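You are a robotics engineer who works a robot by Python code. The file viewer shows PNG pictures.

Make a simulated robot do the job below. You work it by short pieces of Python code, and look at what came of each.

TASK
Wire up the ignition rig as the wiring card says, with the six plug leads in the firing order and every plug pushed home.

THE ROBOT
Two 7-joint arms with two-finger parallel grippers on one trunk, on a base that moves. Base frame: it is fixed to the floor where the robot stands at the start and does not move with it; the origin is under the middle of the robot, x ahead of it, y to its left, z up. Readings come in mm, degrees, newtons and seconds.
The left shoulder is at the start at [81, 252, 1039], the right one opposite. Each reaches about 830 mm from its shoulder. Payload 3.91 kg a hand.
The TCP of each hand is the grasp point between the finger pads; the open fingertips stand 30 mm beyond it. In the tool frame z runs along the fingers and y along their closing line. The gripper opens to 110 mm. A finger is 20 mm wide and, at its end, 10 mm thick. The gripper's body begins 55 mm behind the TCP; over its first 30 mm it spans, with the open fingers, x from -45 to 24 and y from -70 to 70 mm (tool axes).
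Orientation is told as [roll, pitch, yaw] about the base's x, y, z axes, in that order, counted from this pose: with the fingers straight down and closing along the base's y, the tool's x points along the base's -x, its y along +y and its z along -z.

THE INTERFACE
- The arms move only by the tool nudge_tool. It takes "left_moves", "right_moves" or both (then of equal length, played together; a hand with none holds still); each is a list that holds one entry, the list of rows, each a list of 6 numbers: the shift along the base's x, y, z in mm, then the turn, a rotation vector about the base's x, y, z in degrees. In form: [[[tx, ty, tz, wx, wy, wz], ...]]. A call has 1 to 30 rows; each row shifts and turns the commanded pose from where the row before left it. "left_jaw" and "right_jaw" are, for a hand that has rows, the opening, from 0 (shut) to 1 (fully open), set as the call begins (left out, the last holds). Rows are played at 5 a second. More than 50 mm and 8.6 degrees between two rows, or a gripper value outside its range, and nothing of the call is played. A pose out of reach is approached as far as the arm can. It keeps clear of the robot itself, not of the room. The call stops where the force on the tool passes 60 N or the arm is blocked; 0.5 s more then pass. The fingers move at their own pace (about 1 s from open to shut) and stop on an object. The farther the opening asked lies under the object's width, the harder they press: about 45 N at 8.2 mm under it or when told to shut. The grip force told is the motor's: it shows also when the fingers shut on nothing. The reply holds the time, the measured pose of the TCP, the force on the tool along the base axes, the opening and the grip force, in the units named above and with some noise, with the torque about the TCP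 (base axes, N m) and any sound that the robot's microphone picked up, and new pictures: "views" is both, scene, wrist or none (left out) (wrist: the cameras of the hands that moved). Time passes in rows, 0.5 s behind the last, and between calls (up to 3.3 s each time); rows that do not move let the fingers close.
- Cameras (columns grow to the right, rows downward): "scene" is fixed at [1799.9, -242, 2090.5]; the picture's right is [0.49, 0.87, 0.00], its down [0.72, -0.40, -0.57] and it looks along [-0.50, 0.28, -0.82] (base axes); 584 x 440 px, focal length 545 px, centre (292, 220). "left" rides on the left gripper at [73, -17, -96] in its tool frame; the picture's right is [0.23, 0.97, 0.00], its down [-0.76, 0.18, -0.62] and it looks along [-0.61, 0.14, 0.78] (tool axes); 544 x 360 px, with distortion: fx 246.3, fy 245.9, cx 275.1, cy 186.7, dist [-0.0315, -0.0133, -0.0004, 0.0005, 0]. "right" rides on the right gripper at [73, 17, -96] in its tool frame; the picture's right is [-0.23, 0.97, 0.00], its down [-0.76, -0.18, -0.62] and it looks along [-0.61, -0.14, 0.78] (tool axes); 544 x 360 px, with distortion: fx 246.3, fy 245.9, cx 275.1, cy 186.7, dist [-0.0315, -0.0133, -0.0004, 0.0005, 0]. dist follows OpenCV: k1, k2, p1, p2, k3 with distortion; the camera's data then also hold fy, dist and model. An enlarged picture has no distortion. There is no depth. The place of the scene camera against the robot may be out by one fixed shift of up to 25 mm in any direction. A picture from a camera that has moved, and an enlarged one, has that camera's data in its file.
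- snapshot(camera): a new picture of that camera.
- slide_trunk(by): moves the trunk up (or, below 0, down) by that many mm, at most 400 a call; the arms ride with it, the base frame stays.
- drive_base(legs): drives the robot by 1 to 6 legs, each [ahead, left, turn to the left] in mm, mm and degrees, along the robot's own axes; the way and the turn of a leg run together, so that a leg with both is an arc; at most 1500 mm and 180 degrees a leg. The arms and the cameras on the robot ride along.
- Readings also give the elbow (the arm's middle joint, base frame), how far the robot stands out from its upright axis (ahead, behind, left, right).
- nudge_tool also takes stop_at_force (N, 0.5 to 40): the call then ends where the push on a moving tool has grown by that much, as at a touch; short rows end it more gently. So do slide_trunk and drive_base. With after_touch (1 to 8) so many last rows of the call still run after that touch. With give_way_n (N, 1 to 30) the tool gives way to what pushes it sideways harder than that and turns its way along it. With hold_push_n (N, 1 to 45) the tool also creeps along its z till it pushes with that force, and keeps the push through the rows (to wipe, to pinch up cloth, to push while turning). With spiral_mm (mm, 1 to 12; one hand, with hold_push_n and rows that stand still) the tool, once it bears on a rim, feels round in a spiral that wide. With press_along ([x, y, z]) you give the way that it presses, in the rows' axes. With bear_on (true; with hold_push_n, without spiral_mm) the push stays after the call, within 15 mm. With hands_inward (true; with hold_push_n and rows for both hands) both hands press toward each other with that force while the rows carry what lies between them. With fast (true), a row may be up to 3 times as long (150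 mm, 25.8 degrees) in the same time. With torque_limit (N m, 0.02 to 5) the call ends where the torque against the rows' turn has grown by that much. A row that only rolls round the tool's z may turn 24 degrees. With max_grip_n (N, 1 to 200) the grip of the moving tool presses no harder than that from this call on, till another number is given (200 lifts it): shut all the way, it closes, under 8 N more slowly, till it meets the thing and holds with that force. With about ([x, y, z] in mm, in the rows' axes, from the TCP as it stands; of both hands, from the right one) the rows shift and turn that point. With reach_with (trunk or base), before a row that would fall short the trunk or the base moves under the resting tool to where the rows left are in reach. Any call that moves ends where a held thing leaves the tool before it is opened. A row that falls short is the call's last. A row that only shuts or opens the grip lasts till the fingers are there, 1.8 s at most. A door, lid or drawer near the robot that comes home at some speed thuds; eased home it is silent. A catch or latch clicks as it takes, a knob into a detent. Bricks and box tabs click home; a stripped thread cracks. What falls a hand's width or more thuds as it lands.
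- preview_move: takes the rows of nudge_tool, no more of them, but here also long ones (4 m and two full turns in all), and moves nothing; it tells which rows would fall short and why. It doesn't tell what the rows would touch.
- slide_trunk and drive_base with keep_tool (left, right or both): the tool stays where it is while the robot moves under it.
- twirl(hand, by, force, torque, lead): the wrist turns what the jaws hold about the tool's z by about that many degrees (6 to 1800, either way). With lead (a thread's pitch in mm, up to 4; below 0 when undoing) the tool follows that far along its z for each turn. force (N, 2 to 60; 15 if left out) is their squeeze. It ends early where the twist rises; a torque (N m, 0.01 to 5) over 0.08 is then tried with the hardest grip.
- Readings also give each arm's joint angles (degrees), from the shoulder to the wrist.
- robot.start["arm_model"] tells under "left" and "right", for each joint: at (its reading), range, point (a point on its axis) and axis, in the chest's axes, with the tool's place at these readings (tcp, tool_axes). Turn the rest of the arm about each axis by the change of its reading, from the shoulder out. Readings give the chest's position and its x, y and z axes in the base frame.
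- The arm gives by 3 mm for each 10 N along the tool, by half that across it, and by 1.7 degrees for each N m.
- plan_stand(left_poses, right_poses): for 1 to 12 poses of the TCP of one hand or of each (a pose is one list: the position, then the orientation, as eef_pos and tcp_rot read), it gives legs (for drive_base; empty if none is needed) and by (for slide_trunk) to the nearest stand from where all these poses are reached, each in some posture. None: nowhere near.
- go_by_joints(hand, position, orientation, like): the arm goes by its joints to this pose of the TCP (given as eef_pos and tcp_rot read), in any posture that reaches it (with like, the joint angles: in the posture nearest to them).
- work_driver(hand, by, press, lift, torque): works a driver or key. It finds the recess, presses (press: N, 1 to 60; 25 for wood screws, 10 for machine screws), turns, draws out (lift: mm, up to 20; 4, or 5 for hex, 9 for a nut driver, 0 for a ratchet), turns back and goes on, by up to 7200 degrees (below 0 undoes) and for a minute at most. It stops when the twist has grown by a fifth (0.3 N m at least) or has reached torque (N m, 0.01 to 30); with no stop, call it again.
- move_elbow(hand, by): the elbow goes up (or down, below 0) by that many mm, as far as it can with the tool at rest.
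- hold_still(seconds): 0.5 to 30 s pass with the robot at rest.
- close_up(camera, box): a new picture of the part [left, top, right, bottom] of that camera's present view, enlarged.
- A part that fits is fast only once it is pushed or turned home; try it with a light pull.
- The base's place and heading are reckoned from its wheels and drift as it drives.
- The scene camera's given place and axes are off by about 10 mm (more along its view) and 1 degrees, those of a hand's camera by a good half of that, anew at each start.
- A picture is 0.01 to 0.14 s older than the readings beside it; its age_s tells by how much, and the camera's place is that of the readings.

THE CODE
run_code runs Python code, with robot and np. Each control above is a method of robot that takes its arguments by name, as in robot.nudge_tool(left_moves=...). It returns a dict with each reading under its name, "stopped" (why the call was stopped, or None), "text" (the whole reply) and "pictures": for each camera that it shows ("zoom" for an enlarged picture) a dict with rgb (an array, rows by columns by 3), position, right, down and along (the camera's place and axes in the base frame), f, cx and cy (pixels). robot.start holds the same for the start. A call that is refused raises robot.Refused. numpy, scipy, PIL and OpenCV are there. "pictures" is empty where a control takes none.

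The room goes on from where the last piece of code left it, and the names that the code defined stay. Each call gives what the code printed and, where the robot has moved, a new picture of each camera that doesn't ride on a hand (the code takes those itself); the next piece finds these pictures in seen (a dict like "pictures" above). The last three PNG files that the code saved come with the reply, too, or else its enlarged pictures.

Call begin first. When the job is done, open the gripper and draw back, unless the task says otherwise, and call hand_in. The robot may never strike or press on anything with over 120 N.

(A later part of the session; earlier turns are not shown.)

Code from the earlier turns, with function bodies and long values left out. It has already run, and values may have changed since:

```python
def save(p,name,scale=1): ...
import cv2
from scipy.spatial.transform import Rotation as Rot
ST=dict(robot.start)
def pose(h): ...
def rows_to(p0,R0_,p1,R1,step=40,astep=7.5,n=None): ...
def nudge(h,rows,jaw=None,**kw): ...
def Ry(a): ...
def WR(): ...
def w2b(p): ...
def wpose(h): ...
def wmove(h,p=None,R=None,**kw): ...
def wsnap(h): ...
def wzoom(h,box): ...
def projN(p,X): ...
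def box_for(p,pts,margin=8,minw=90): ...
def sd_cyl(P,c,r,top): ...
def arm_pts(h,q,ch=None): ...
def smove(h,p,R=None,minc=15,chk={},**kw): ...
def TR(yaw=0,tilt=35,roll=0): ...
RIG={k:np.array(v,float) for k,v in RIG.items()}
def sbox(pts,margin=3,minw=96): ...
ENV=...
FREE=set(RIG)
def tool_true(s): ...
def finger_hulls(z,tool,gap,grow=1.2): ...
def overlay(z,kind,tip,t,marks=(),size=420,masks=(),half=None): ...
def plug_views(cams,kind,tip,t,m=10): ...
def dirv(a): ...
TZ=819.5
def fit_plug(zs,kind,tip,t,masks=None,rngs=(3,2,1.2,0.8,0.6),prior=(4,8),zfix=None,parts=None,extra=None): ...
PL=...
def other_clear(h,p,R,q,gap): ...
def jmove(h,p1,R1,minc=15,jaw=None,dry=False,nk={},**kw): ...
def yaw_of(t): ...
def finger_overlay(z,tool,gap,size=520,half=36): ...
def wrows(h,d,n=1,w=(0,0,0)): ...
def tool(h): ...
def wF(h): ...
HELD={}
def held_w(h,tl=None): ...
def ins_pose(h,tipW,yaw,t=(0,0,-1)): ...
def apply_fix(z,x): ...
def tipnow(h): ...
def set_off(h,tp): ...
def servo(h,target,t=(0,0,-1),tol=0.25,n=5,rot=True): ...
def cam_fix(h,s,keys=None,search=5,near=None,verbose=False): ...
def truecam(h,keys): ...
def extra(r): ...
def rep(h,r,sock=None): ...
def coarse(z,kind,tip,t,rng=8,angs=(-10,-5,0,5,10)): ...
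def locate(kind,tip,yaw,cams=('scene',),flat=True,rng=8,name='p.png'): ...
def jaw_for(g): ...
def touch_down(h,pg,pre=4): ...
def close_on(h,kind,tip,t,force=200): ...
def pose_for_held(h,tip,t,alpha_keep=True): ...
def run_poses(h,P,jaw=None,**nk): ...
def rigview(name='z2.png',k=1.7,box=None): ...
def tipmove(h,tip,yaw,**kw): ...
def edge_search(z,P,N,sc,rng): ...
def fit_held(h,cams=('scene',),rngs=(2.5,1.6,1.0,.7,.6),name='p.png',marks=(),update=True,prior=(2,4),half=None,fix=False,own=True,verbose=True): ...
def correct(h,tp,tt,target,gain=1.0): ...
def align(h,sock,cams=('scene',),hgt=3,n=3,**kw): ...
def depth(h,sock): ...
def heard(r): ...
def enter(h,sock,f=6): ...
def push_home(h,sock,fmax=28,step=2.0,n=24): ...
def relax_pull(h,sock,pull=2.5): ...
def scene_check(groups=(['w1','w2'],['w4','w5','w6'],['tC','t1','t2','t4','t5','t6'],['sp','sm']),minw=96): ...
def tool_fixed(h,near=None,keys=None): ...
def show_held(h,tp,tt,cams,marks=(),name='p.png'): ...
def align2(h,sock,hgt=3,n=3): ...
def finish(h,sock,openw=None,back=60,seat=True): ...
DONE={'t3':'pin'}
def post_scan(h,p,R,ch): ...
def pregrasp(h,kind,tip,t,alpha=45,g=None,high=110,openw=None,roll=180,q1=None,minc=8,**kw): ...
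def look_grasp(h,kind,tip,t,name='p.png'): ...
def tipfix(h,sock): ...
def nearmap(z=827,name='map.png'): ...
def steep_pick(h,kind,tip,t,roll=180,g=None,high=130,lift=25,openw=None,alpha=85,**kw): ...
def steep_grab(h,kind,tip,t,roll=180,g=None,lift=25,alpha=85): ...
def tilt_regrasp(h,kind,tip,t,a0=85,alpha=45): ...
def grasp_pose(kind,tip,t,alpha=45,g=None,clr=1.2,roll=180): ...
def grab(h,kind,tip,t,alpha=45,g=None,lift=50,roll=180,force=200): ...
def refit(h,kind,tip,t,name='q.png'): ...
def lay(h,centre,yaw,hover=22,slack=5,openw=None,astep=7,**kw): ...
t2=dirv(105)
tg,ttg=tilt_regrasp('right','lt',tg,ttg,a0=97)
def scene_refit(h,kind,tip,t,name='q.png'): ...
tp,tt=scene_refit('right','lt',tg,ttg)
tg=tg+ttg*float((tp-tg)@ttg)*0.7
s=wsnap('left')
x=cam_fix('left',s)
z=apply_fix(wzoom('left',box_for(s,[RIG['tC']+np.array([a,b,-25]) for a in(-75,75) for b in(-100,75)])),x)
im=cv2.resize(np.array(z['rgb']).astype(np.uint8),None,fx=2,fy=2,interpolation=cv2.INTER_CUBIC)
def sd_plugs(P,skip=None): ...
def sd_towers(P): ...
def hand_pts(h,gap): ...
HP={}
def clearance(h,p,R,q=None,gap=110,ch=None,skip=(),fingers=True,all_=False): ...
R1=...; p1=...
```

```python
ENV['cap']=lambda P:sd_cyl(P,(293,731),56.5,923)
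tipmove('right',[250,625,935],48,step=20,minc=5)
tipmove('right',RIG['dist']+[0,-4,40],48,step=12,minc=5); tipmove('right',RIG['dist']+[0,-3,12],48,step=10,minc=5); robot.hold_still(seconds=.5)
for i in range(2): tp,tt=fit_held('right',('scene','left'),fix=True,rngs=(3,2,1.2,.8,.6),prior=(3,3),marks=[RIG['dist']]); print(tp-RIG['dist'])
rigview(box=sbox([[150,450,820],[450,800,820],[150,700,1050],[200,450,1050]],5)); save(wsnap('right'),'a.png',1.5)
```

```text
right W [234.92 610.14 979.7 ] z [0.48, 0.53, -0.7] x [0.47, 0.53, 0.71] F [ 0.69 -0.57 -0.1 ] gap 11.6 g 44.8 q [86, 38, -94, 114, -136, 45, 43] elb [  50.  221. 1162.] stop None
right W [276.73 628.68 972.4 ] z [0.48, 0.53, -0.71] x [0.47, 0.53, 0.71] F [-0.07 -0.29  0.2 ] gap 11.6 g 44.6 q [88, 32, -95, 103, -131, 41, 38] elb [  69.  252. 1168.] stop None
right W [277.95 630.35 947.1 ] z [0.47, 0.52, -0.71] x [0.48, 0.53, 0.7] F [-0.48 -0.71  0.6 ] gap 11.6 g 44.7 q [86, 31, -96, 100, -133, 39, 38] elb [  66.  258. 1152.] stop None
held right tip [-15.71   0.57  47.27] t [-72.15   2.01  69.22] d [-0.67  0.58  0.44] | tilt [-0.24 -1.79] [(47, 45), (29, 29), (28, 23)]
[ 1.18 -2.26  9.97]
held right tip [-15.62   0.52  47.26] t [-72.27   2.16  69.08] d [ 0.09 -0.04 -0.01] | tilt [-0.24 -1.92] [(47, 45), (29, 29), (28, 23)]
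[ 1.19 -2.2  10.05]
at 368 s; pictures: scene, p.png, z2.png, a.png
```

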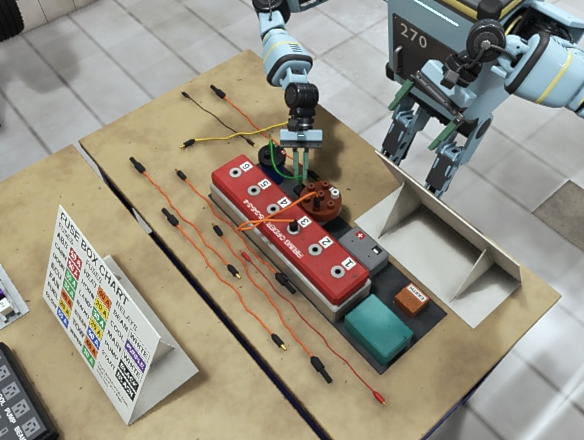

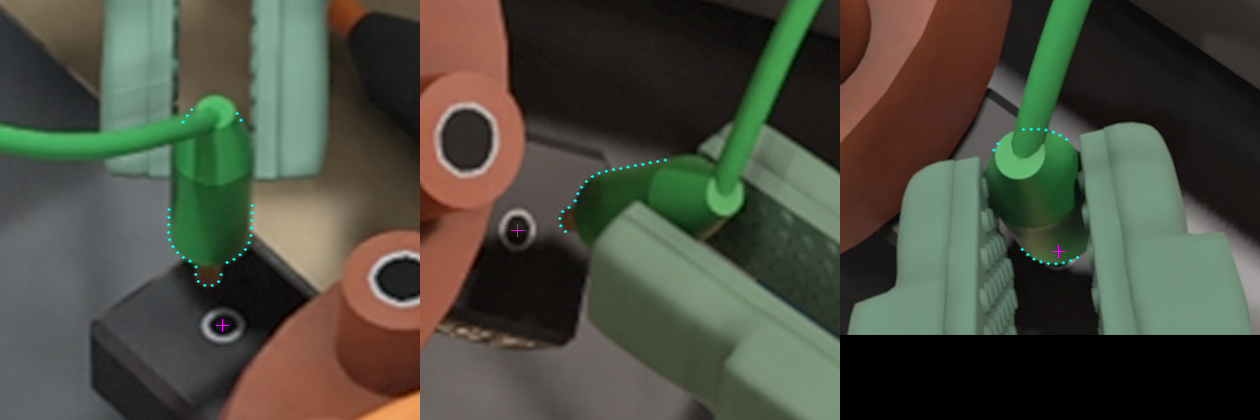

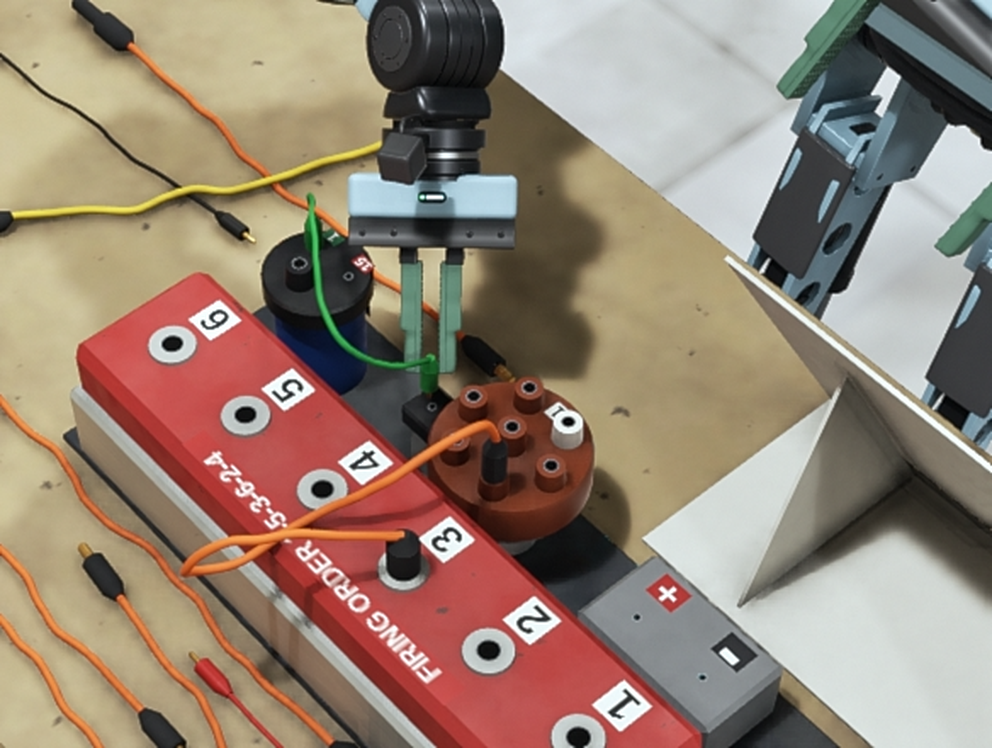

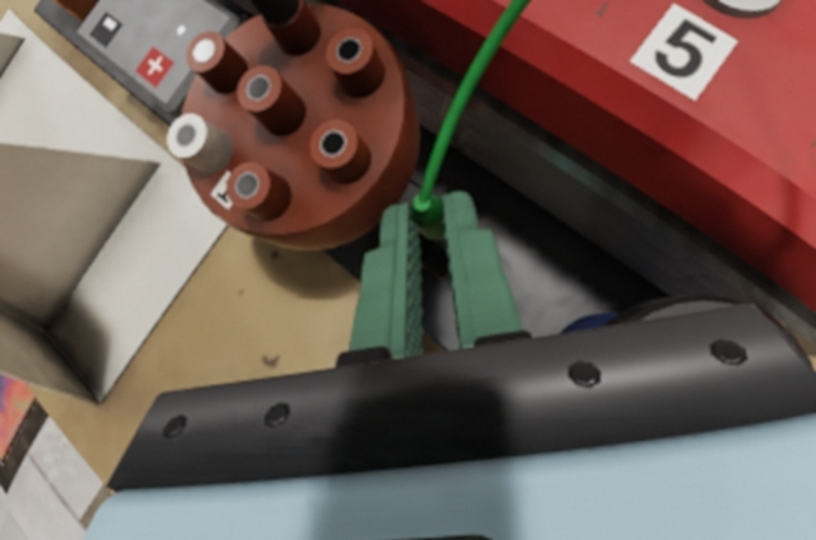

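```python
def insert(h,sock,tries=3,n=3):
    k=HELD[h]['kind']; lim={'lt':2.6,'pin':3.6,'boot':5}[k]
    for a in range(tries):
        align2(h,sock,hgt=2.5,n=n if a==0 else 2); enter(h,sock,f=4 if k=='lt' else 6); e=tipfix(h,sock); print(' after enter',e)
        if e[2]>-lim:
            for j in range(3):
                F=wF(h); lat=np.clip(F[:2]*0.15,-0.4,0.4); nudge(h,wrows(h,[lat[0],lat[1],-1.2],2)+[[0]*6]*2)
                if wF(h)[2]>6: break
            e=tipfix(h,sock); print(' pressed',e,wF(h))
        if e[2]<=-lim:
            sn=push_home(h,sock,fmax=22 if k=='lt' else 30,step=1.5 if k=='lt' else 2); e=tipfix(h,sock); print('SNAP' if sn else 'no snap',e); return sn
        nudge(h,wrows(h,[0,0,7],3)+[[0]*6]*2)
    return False
def level_held(h):
    H=HELD[h]; m=PL[H['kind']]['front']*0.5; c=H['tip']-m*H['t']; t=H['t']*[1,0,1]; H['t']=t/np.linalg.norm(t); H['tip']=c+m*H['t']
level_held('right')
correct('right',tp,tt*[1,.5,1],RIG['dist']+[0,0,4])
sn=insert('right','dist')
tp,tt=held_w('right',tool_fixed('right',RIG['dist'],FREE-{'dist'})); show_held('right',tp,tt,['scene','left'],[RIG['dist']])
```

```text
err [-0.1   0.53  4.57] tilt [-0.73  0.09]
   err [-0.04  0.28  2.39] tilt [-0.49 -0.41]
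enter: depth 3.7 F [-0.06  1.04 -1.7 ] True []
 after enter [ 0.4   0.12 -4.73]
  d 4.1 F [-2.51  0.7   3.3 ] []
  d 5.4 F [-0.2   0.46  4.8 ] []
  d 5.7 F [-2.32 -0.68  6.2 ] []
  d 6.0 F [-1.36 -1.84  8.3 ] []
  d 6.7 F [-1.18 -1.06 10.4 ] []
  d 9.0 F [-0.39  0.09  6.7 ] []
  d 9.3 F [-1.87 -0.07  7.8 ] ['heard: snap']
  d 10.0 F [-2.19 -1.43  8.  ] []
  d 10.1 F [-2.05 -1.26 13.3 ] []
SNAP [  0.55   0.27 -12.25]
at 380 s; pictures: scene, p.png
```

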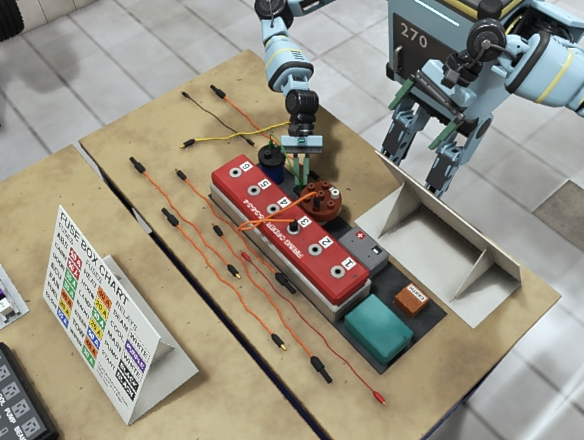

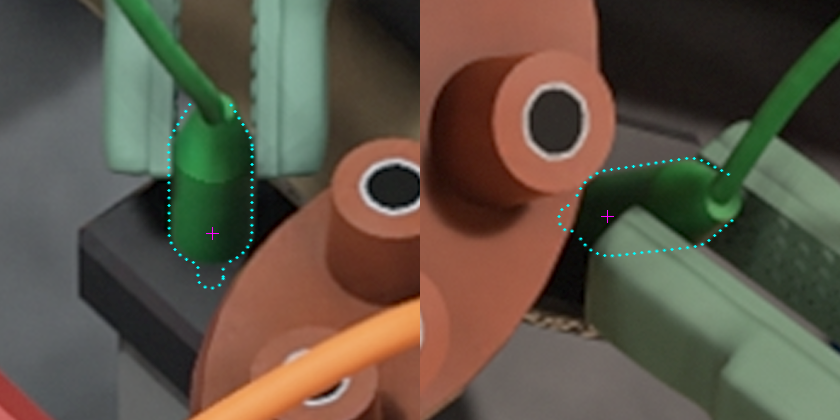

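```python
finish('right','dist',seat=False,openw=18)
p,R=wpose('right'); smove('right',p-60*R[:,2]+[-20,10,10],minc=5)
smove('right',[150,500,1120],TR(15,35,0),jaw=0.8); robot.hold_still(seconds=.5)
save(wsnap('right'),'a.png',2); rigview()
```

```text
pull: depth 10.0 F [ 1.24 -0.4  -2.9 ]
right W [249.01 600.22 965.  ] z [0.48, 0.54, -0.69] x [0.47, 0.51, 0.72] F [ 0.27 -0.17 -0.1 ] gap 18.4 g 0.1 q [85, 39, -94, 110, -136, 41, 40] elb [  44.  217. 1159.] stop None
[]
right W [ 199.33  578.4  1015.5 ] z [0.48, 0.54, -0.69] x [0.47, 0.51, 0.72] F [-0.06  0.63 -1.4 ] gap 18.4 g 0.2 q [89, 47, -93, 125, -135, 48, 44] elb [  22.  185. 1183.] stop None
right W [ 149.89  501.74 1118.1 ] z [0.55, 0.15, -0.82] x [0.79, 0.21, 0.57] F [-0.38 -0.32 -0.1 ] gap 88.6 g 0.0 q [102, 50, -82, 140, -118, 86, 75] elb [  15.  167. 1246.] stop None
at 390 s; pictures: scene, a.png, z2.png
```

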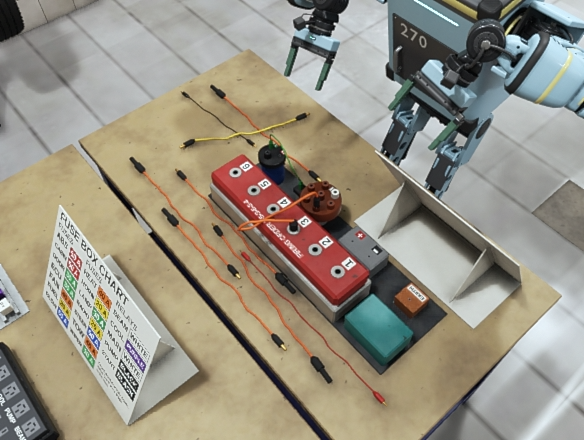

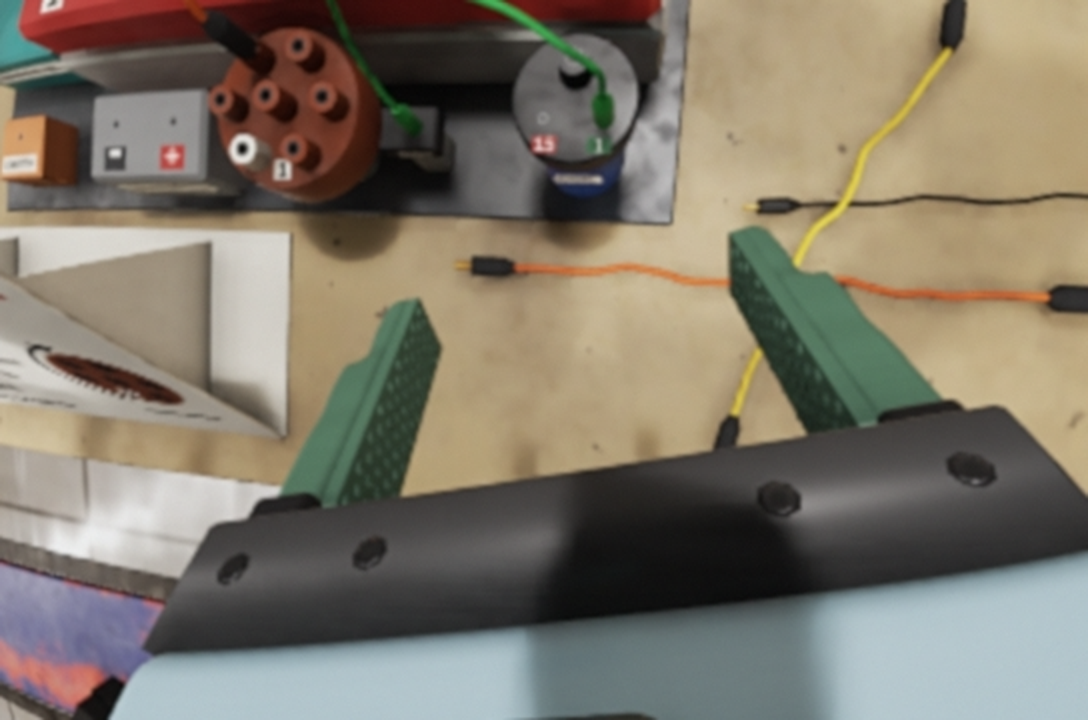

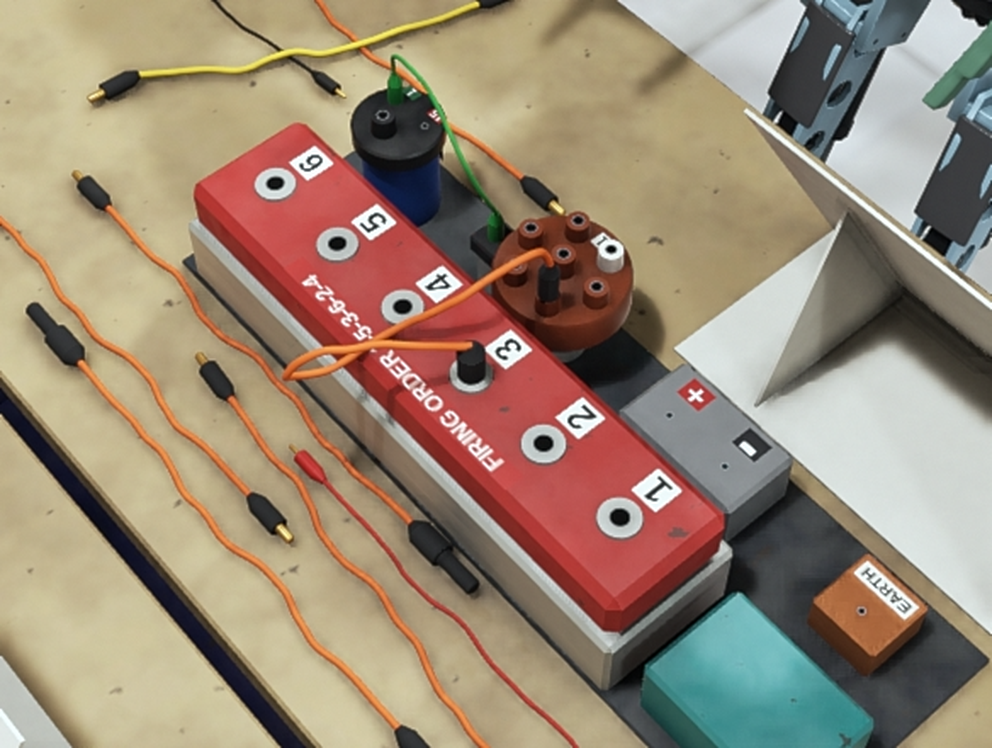

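```python
ty,tty=locate('pin',[38,399],178,name='q.png')
ty,tty=steep_pick('right','pin',ty,tty,high=150)
```

```text
pin tip [ 38.99 402.56 827.98] yaw 169.6 pitch -0.0 [(143, 140)]
grasp clearance (155.8, 'coil', [24.0, -70.0, -100.0])
right W [  72.08  395.64 1004.2 ] z [-0.09, 0.01, -1.0] x [0.98, -0.18, -0.09] F [ 0.07 -0.12 -0.5 ] gap 29.3 g 0.2 q [92, 64, -88, 133, -94, 89, 79] elb [ -51.  118. 1211.] stop None
right W [ 70.37 397.08 873.2 ] z [-0.09, 0.02, -1.0] x [0.98, -0.18, -0.09] F [-0.63 -0.47 -0.1 ] gap 29.3 g 0.0 q [78, 60, -97, 124, -111, 75, 77] elb [ -47.  133. 1160.] stop None
lateral 0.8 dz -0.7 dyaw -0.4 [(149, 129)]
at 394 s; pictures: scene, q.png, p.png
```

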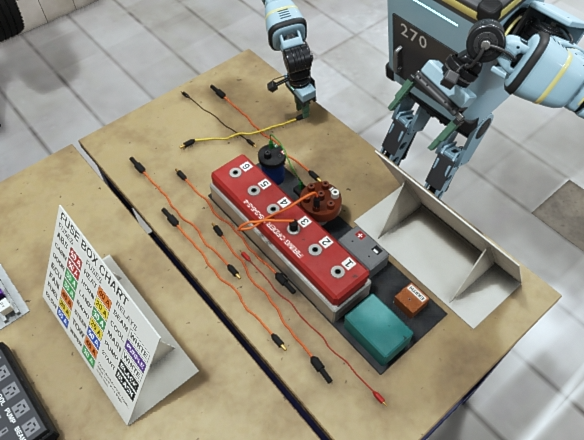

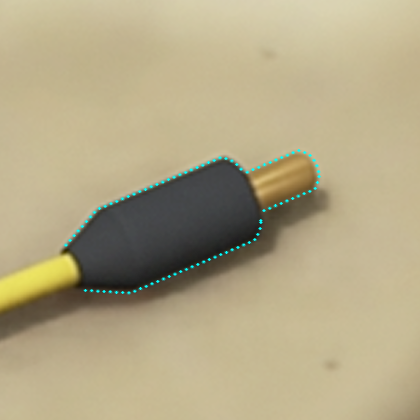

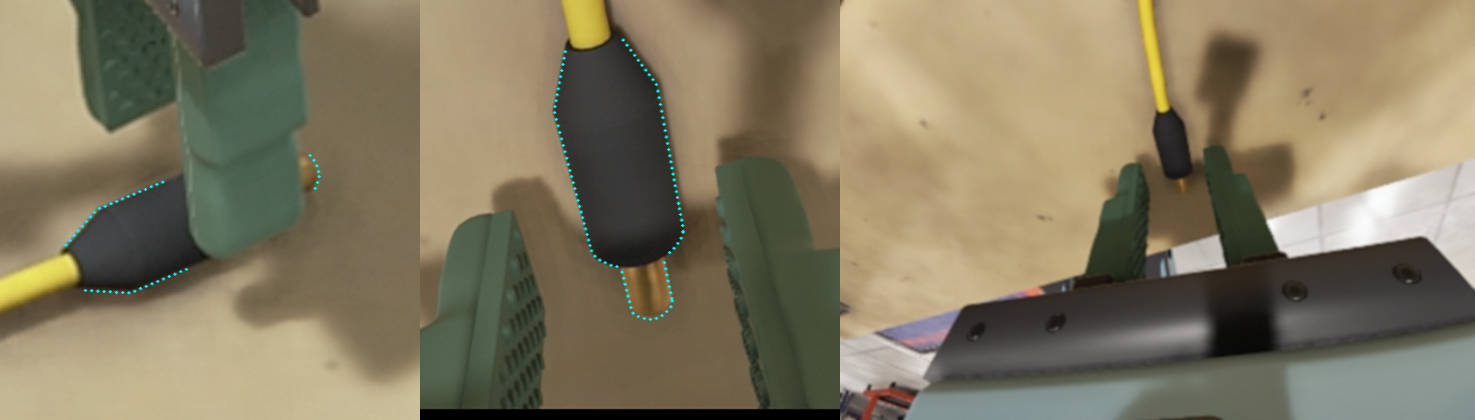

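```python
steep_grab('right','pin',ty,tty)
jmove('right',[230,330,1150],Ry(-20)@TR(150,5,180),step=25)
jmove('right',[230,350,1250],Ry(-30)@TR(130,5,180),step=20); robot.hold_still(seconds=1)
jmove('right',[70,360,1250],Ry(-35)@TR(110,5,180),step=12,dry=True)
rigview(box=sbox([[0,50,820],[450,50,820],[0,700,1100],[200,300,1300],[450,600,820]],5))
```

```text
touch True [ 0.54 -1.57  0.14]
closed gap 15.4 g 45.1 [-30.09   0.    26.41] [-1.    0.    0.09]
gap 15.4
right W [ 233.75  330.24 1149.5 ] z [0.27, 0.04, -0.96] x [0.84, -0.5, 0.21] F [ 0.1  -0.02 -0.2 ] gap 15.4 g 44.9 q [105, 63, -77, 109, -94, 92, 76] elb [ -40.  122. 1254.] stop None
right W [ 224.91  349.3  1250.7 ] z [0.45, 0.07, -0.89] x [0.6, -0.76, 0.24] F [-0.81 -1.25 -0.5 ] gap 15.4 g 44.8 q [114, 61, -71, 112, -92, 95, 99] elb [ -43.  127. 1285.] stop None
{'ok': True, 'clear': (302.7, 'plugs', [-10.0, -18.0, 30.0]), 'other': 421, 'margin': 0, 'jump': 3, 'q1': [112, 78, -56, 144, -81, 96, 135], 'n': 13}
at 408 s; pictures: scene, z2.png
```

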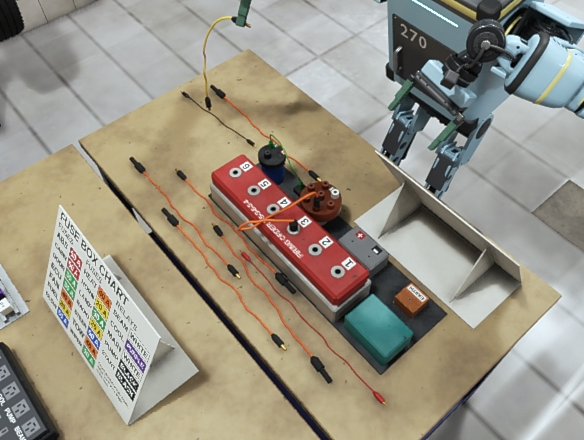

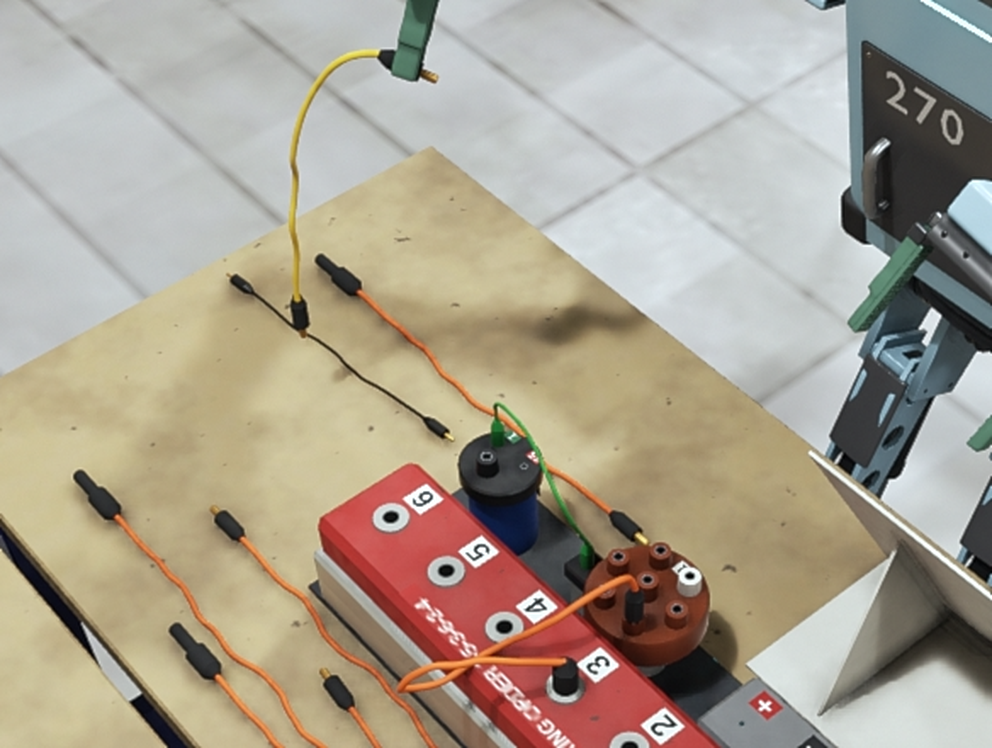

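```python
jmove('right',[90,270,1220],Ry(-25)@TR(110,5,180),step=12); robot.hold_still(seconds=1)
jmove('right',[70,290,1130],Ry(-12)@TR(105,5,180),step=12)
jmove('right',[55,480,960],TR(105,5,180),step=20)
ty,tty=lay('right',[45,640],103,openw=40)
nudge('right',wrows('right',[0,0,90],3))
nearmap()
```

```text
right W [  92.47  270.66 1217.9 ] z [0.39, 0.08, -0.92] x [0.35, -0.93, 0.07] F [-0.41 -0.   -0.9 ] gap 15.4 g 44.8 q [110, 89, -65, 131, -80, 94, 113] elb [-190.   74. 1256.] stop None
Traceback (most recent call last):
  File "code88", line 2, in <module>
    jmove('right',[70,290,1130],Ry(-12)@TR(105,5,180),step=12)
    ~~~~~^^^^^^^^^^^^^^^^^^^^^^^^^^^^^^^^^^^^^^^^^^^^^^^^^^^^^
  File "code43", line 45, in jmove
    raise RuntimeError(('plan',c))
RuntimeError: ('plan', {'ok': False, 'clear': (277.3, 'table', [10.0, 18.0, 30.0]), 'other': 507, 'margin': 8, 'jump': 89, 'q1': [119, 90, -90, 136, -82, 91, 122], 'n': 8})
at 414 s; pictures: scene
```

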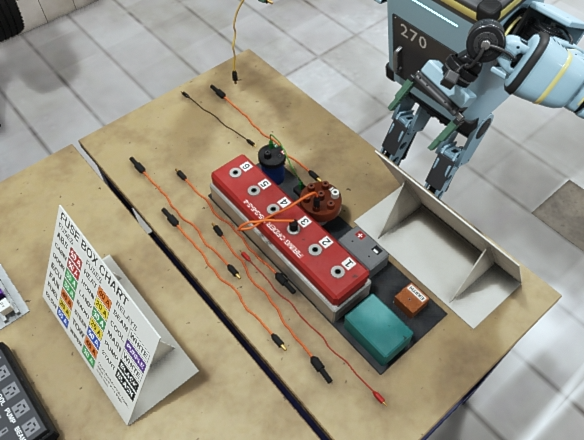

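```python
def pmove(h,p,R=None,minc=15,**kw):
    """straight move checked by the robot's preview and by the hand's clearance only"""
    p0,Ra=wpose(h); R=Ra if R is None else R; pp=p0.copy();RR=Ra
    for r in rows_to(p0,Ra,p,R,20,5):
        pp=pp+r[:3]; RR=Rot.from_rotvec(r[3:],degrees=True).as_matrix()@RR; cl=clearance(h,pp,RR,gap=ST[h+'_finger_gap'])
        if cl[0]<minc: raise RuntimeError(cl)
    t=robot.preview_move(**{h+'_moves':[rows_to(*pose(h),w2b(p),WR()@R,100,20)]})['text']
    if 'every row' not in t: raise RuntimeError(t)
    r=wmove(h,p,R,**kw)
    if r['stopped']: raise RuntimeError(r['stopped'])
pmove('right',[80,340,1130],Ry(-12)@TR(108,5,180),step=12)
pmove('right',[55,500,960],TR(108,5,180),step=20)
ty,tty=lay('right',[45,640],105,openw=40)
nudge('right',wrows('right',[0,0,90],3))
nearmap()
```

```text
right W [  79.7   341.11 1130.9 ] z [0.18, 0.08, -0.98] x [0.31, -0.95, -0.02] F [-1.04 -0.06  0.  ] gap 15.4 g 45.2 q [102, 80, -74, 138, -84, 92, 130] elb [-133.   81. 1248.] stop None
right W [ 52.76 498.28 961.7 ] z [-0.03, 0.08, -1.0] x [0.31, -0.95, -0.09] F [0.05 0.19 0.2 ] gap 15.4 g 45.4 q [85, 48, -90, 135, -106, 84, 159] elb [  18.  179. 1163.] stop None
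right W [ 45.52 637.52 871.7 ] z [-0.03, 0.09, -1.0] x [0.26, -0.96, -0.09] F [ 0.27 -0.17 -1.1 ] gap 15.4 g 45.3 q [75, 21, -96, 116, -119, 82, 172] elb [  65.  315. 1093.] stop None
touch True [0.25 0.72 1.52]
refit [ 37.17 666.71 827.98] 104.2 [(142, 121)]
at 431 s; pictures: scene, q.png, map.png
```

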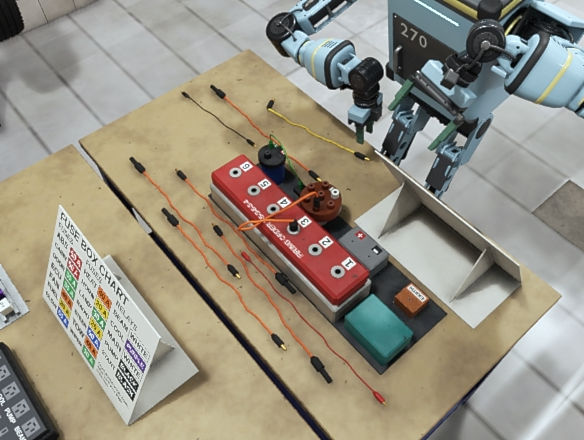

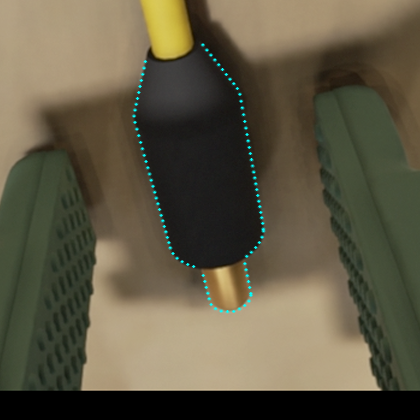

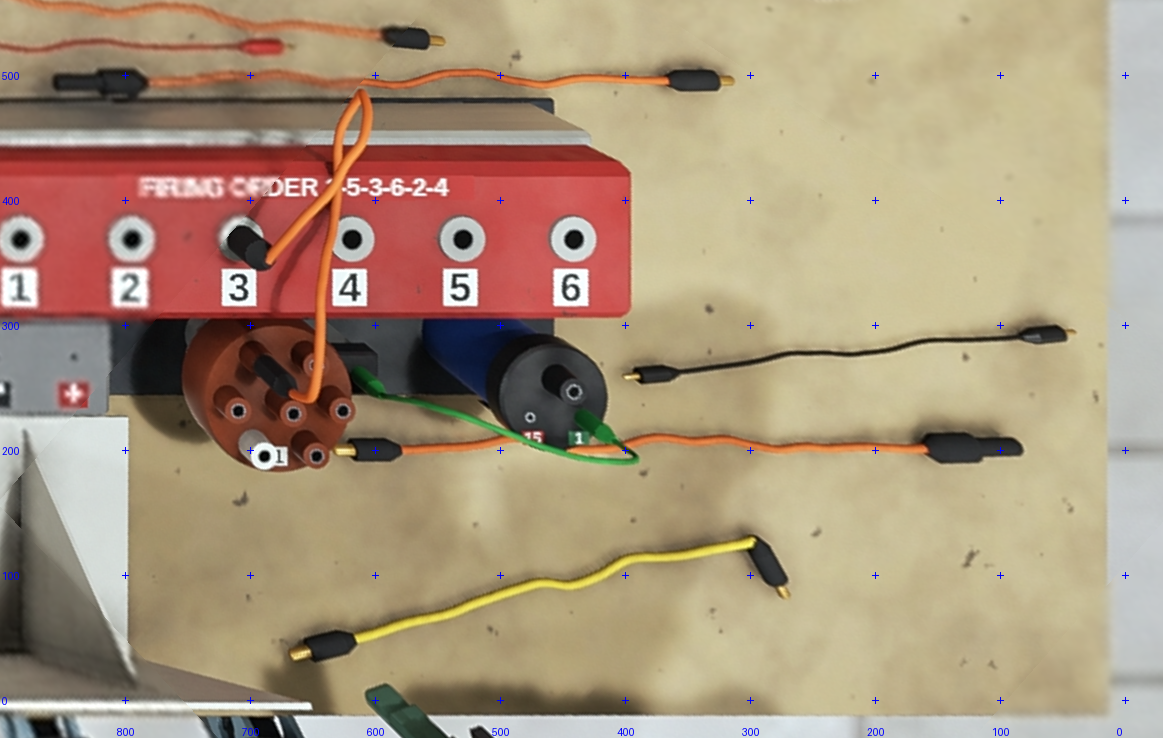

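```python
te,tte=locate('pin',[201,633],90,name='q.png')
te,tte=steep_pick('right','pin',te,tte,high=200,roll=0,alpha=95,g=12)
```

```text
pin tip [201.38 635.52 828.02] yaw 89.6 pitch 0.0 [(135, 124)]
grasp clearance (10.9, 'cap', [73.0, 17.0, -96.0])
right W [ 201.31  609.69 1051.8 ] z [-0.01, -0.09, -1.0] x [0.01, 1.0, -0.09] F [0.31 0.03 0.4 ] gap 30.3 g 0.1 q [98, 18, -85, 95, -94, 99, -12] elb [ 105.  329. 1220.] stop None
right W [202.81 609.54 872.5 ] z [-0.01, -0.09, -1.0] x [0.01, 1.0, -0.09] F [-1.14 -0.04  0.5 ] gap 30.3 g 0.1 q [83, 15, -95, 85, -109, 84, -16] elb [  93.  345. 1131.] stop None
lateral -0.3 dz 0.2 dyaw 0.4 [(120, 120)]
at 439 s; pictures: scene, q.png, p.png
```

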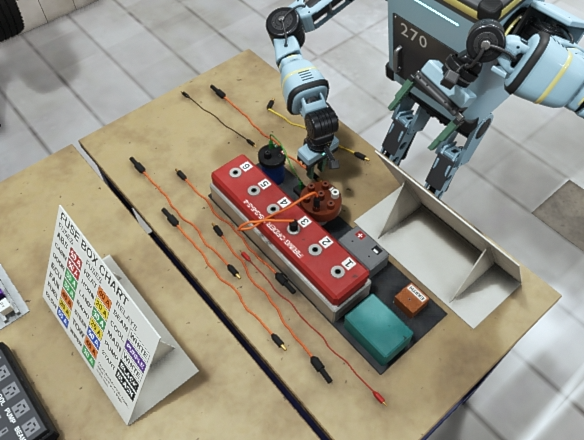

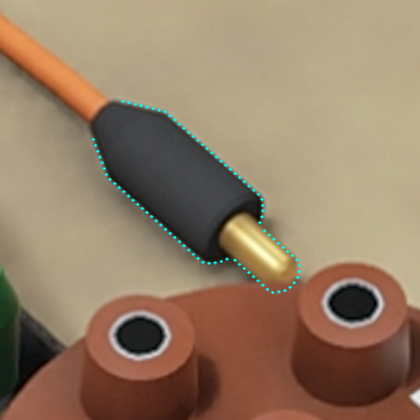

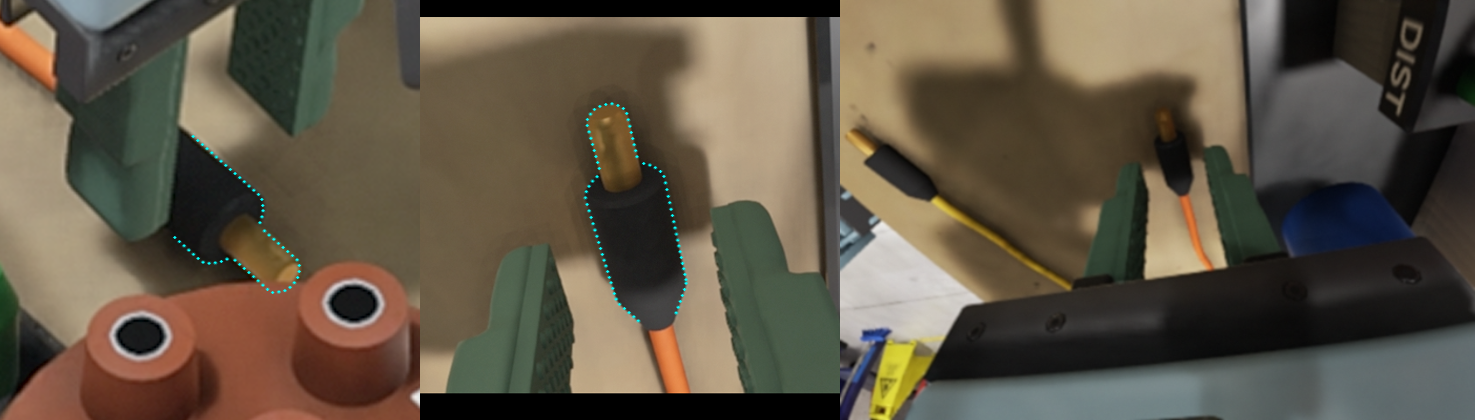

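```python
steep_grab('right','pin',te,tte,roll=0,alpha=95,g=12,lift=15)
te,tte=lay('right',[135,625],100,openw=36,hover=15)
nudge('right',wrows('right',[-10,0,100],3))
te,tte=locate('pin',te,yaw_of(tte),name='q.png',rng=4)
te,tte=pregrasp('right','pin',te,tte)
```

```text
touch True [-0.3  -0.1  -0.46]
closed gap 15.1 g 44.6 [27.29  0.   19.74] [ 1.    0.   -0.09]
gap 15.1
right W [131.88 628.94 864.8 ] z [0.02, -0.08, -1.0] x [-0.17, 0.98, -0.09] F [ 1.02 -0.04 -1.2 ] gap 15.0 g 44.8 q [82, 15, -99, 98, -114, 84, -13] elb [  86.  345. 1123.] stop None
touch True [1.67 1.56 0.43]
refit [129.85 655.92 828.02] 99.5 [(114, 112)]
pin tip [131.17 656.29 828.01] yaw 99.0 pitch 0.0 [(141, 130)]
grasp clearance (34.2, 'coil', [24.0, -70.0, -115.0])
right W [141.6  608.44 955.5 ] z [-0.11, 0.7, -0.71] x [0.11, -0.7, -0.71] F [ 0.81 -0.5  -0.2 ] gap 30.2 g 0.0 q [60, 39, -65, 110, -92, 62, 138] elb [  -4.  216. 1069.] stop None
right W [138.22 609.76 872.2 ] z [-0.11, 0.7, -0.71] x [0.12, -0.7, -0.71] F [ 0.67  0.66 -0.9 ] gap 30.2 g 0.1 q [54, 36, -68, 101, -94, 56, 127] elb [ -26.  230. 1038.] stop None
lateral -0.5 dz -1.3 dyaw 0.7 [(103, 95)]
at 458 s; pictures: scene, q.png, p.png
```

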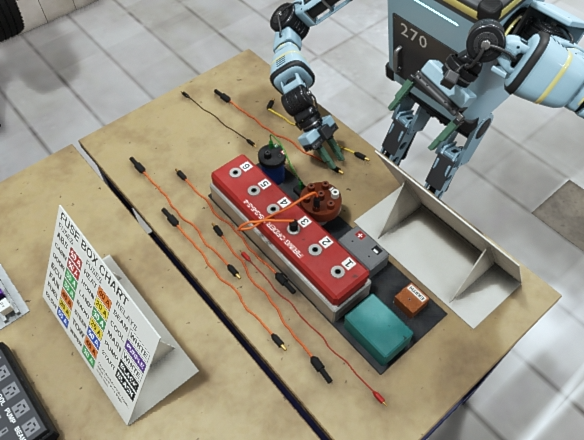

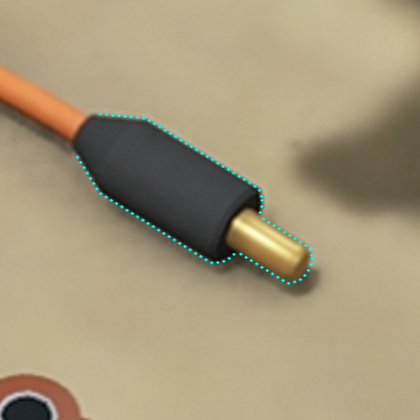

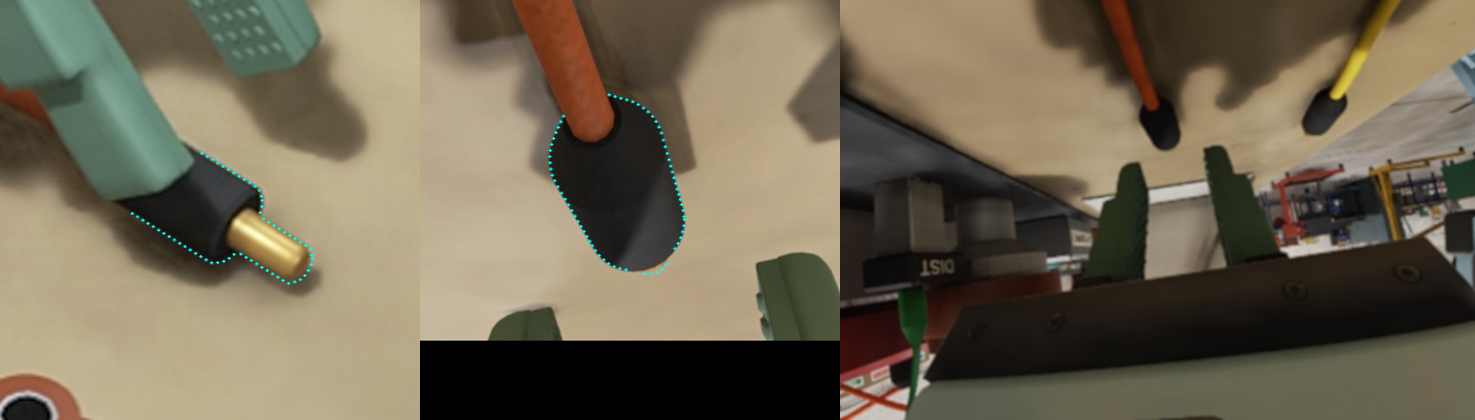

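```python
def to_socket(h,sock,psi,via=None,hi=45,off=(0,0),cams=('scene','left'),hov=11):
    p1,R1=ins_pose(h,RIG[sock]-[0,0,PL[HELD[h]['kind']]['front']],psi); print('home clearance',clearance(h,p1,R1,gap=2*PL[HELD[h]['kind']]['r']+6,all_=True))
    for v in (via or []): tipmove(h,v,psi,step=20,minc=5)
    o=np.r_[off,0]; tipmove(h,RIG[sock]+o+[0,0,hi],psi,step=15,minc=5); tipmove(h,RIG[sock]+o+[0,0,hov],psi,step=10,minc=4); robot.hold_still(seconds=.5)
    return measure(h,sock,cams)
def measure(h,sock,cams=('scene','left')):
    for i in range(2): tp,tt=fit_held(h,cams,fix=True,rngs=(3,2,1.2,.8,.6) if i==0 else (1.5,1,.6),prior=(3,2),marks=[RIG[sock]],verbose=i==1)
    print('offset',tp-RIG[sock]); level_held(h); return tp,tt
def closeview(name='z2.png'): rigview(name,1.7,sbox([[150,430,820],[520,430,900],[520,930,900],[150,800,1050],[200,450,1050]],5))
grab('right','pin',te,tte,lift=70)
p1,R1=ins_pose('right',[170,660,990],30); jmove('right',p1,R1,astep=6,step=25)
tp,tt=to_socket('right','t6',25,via=[[260,690,1000]]); closeview()
```

```text
touch True [-0.76 -1.41 -0.38]
closed gap 15.2 g 45.3 [-19.84   0.    50.67] [-0.71  0.    0.71]
gap 15.2
right W [ 151.91  649.26 1042.  ] z [0.61, 0.35, -0.71] x [0.61, 0.36, 0.71] F [ 0.13  1.   -0.3 ] gap 15.2 g 45.1 q [88, 28, -90, 131, -147, 81, 76] elb [  80.  275. 1165.] stop None
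home clearance [(6.4, 'towers', [-10.0, -12.0, 30.0]), (6.9, 'plugs', [10.0, -22.0, 30.0]), (24.1, 'cap', [-10.0, -12.0, 30.0])]
right W [ 241.32  679.12 1050.4 ] z [0.64, 0.31, -0.7] x [0.64, 0.29, 0.71] F [0.38 0.32 0.1 ] gap 15.2 g 45.0 q [90, 21, -88, 112, -143, 74, 71] elb [  96.  312. 1177.] stop None
right W [ 307.18  703.27 1035.3 ] z [0.64, 0.3, -0.7] x [0.64, 0.3, 0.71] F [ 0.04 -1.14  0.  ] gap 15.2 g 45.1 q [90, 15, -88, 95, -141, 66, 64] elb [  98.  351. 1176.] stop None
right W [ 304.95  704.72 1004.7 ] z [0.64, 0.3, -0.7] x [0.64, 0.3, 0.71] F [-0.04 -0.61  0.  ] gap 15.2 g 45.0 q [87, 14, -90, 93, -145, 64, 65] elb [ 100.  353. 1158.] stop None
held right tip [-17.26  -0.47  46.94] t [-71.76  -1.25  69.63] d [ 0.2  -0.11 -0.03] | tilt [-0.82  0.23] [(55, 44), (22, 22), (49, 23)]
offset [-0.49  3.18 14.78]
at 474 s; pictures: scene, p.png, z2.png
```

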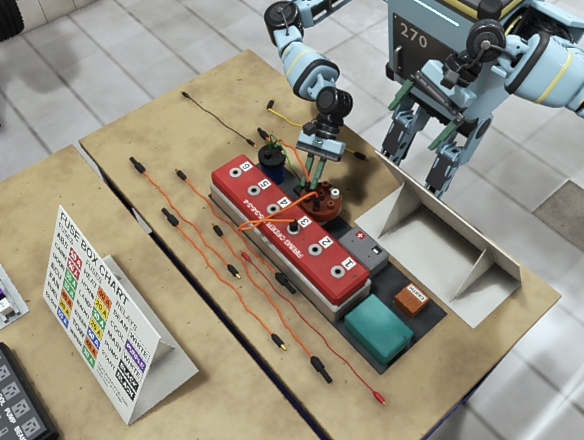

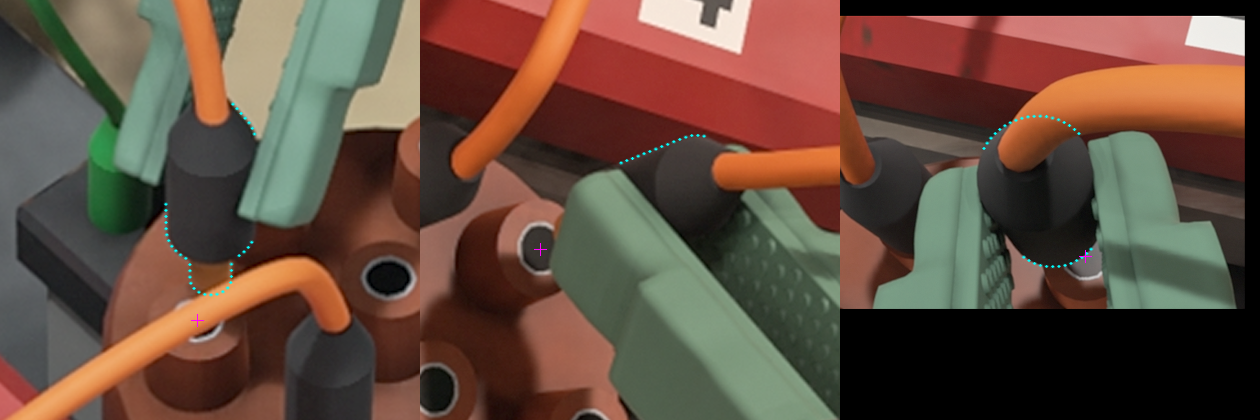

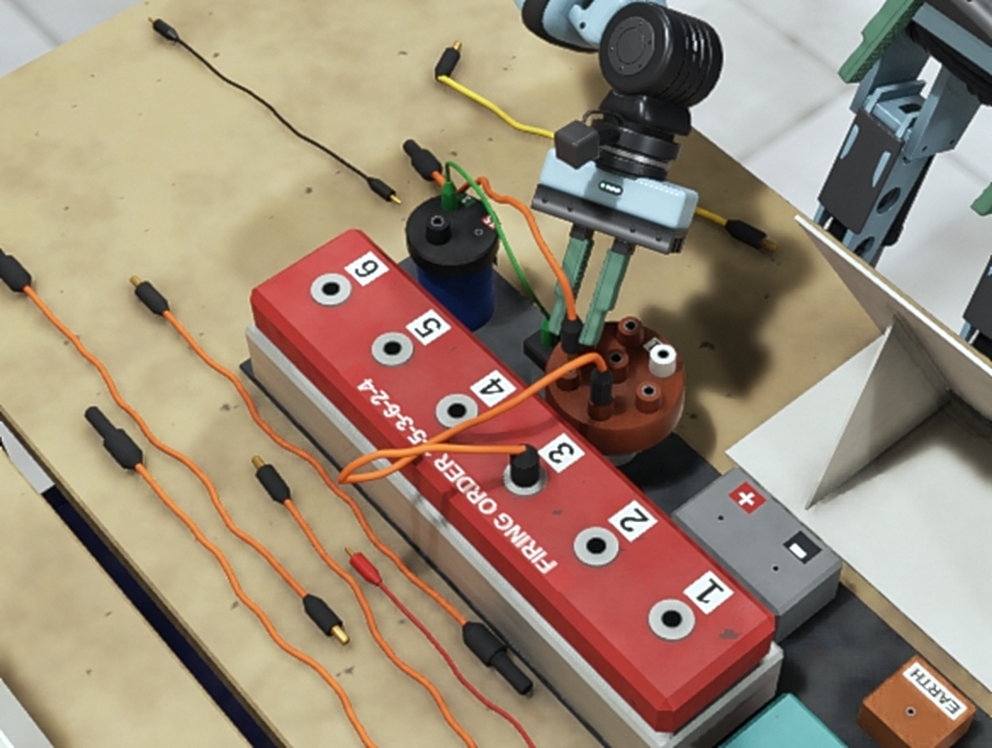

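```python
correct('right',tp,tt*[1,.5,1],RIG['t6']+[0,0,5])
sn=insert('right','t6')
tp,tt=held_w('right',tool_fixed('right',RIG['t6'],FREE-{'t6'})); show_held('right',tp,tt,['scene','left'],[RIG['t6']])
if sn:
    finish('right','t6',seat=False,openw=22)
    p,R=wpose('right'); smove('right',p-70*R[:,2]+[-20,20,10],minc=5)
    smove('right',[150,500,1130],TR(15,35,0),jaw=0.8); robot.hold_still(seconds=.5)
    save(wsnap('right'),'a.png',2); nearmap(830)
```

```text
err [ 0.1  -0.14  4.36] tilt [-0.15 -0.71]
   err [-0.31 -0.32  2.76] tilt [ 0.37 -0.06]
enter: depth 4.4 F [ 0.57 -0.65 -0.4 ] True []
 after enter [ 0.   -0.   -6.39]
  d 7.8 F [-0.41 -0.    2.8 ] []
  d 8.8 F [-0.11 -1.31  8.4 ] []
  d 8.9 F [-2.2  -2.35 10.5 ] []
  d 9.2 F [-0.63 -2.21 12.4 ] []
  d 11.5 F [-2.07 -3.11 15.1 ] []
  d 14.4 F [ 1.01 -0.96 11.9 ] ['heard: snap']
  d 15.5 F [-1.11 -2.51 13.4 ] []
SNAP [  0.13   0.08 -15.99]
pull: depth 14.5 F [ 0.24  0.15 -3.6 ]
right W [ 267.07  682.37 1013.3 ] z [0.65, 0.3, -0.7] x [0.63, 0.29, 0.72] F [0.24 0.15 0.6 ] gap 22.4 g 0.2 q [86, 20, -89, 105, -147, 69, 69] elb [  90.  324. 1154.] stop None
[]
right W [ 204.8   681.11 1072.2 ] z [0.65, 0.3, -0.7] x [0.63, 0.29, 0.72] F [-0.46  0.21  0.1 ] gap 22.4 g 0.1 q [90, 20, -86, 120, -143, 82, 75] elb [  93.  317. 1179.] stop None
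right W [ 144.36  499.66 1130.1 ] z [0.56, 0.15, -0.82] x [0.79, 0.22, 0.58] F [ 0.45 -0.72  0.5 ] gap 87.8 g 0.1 q [97, 50, -74, 141, -117, 90, 72] elb [  17.  171. 1230.] stop None
at 496 s; pictures: scene, p.png, a.png, map.png
```

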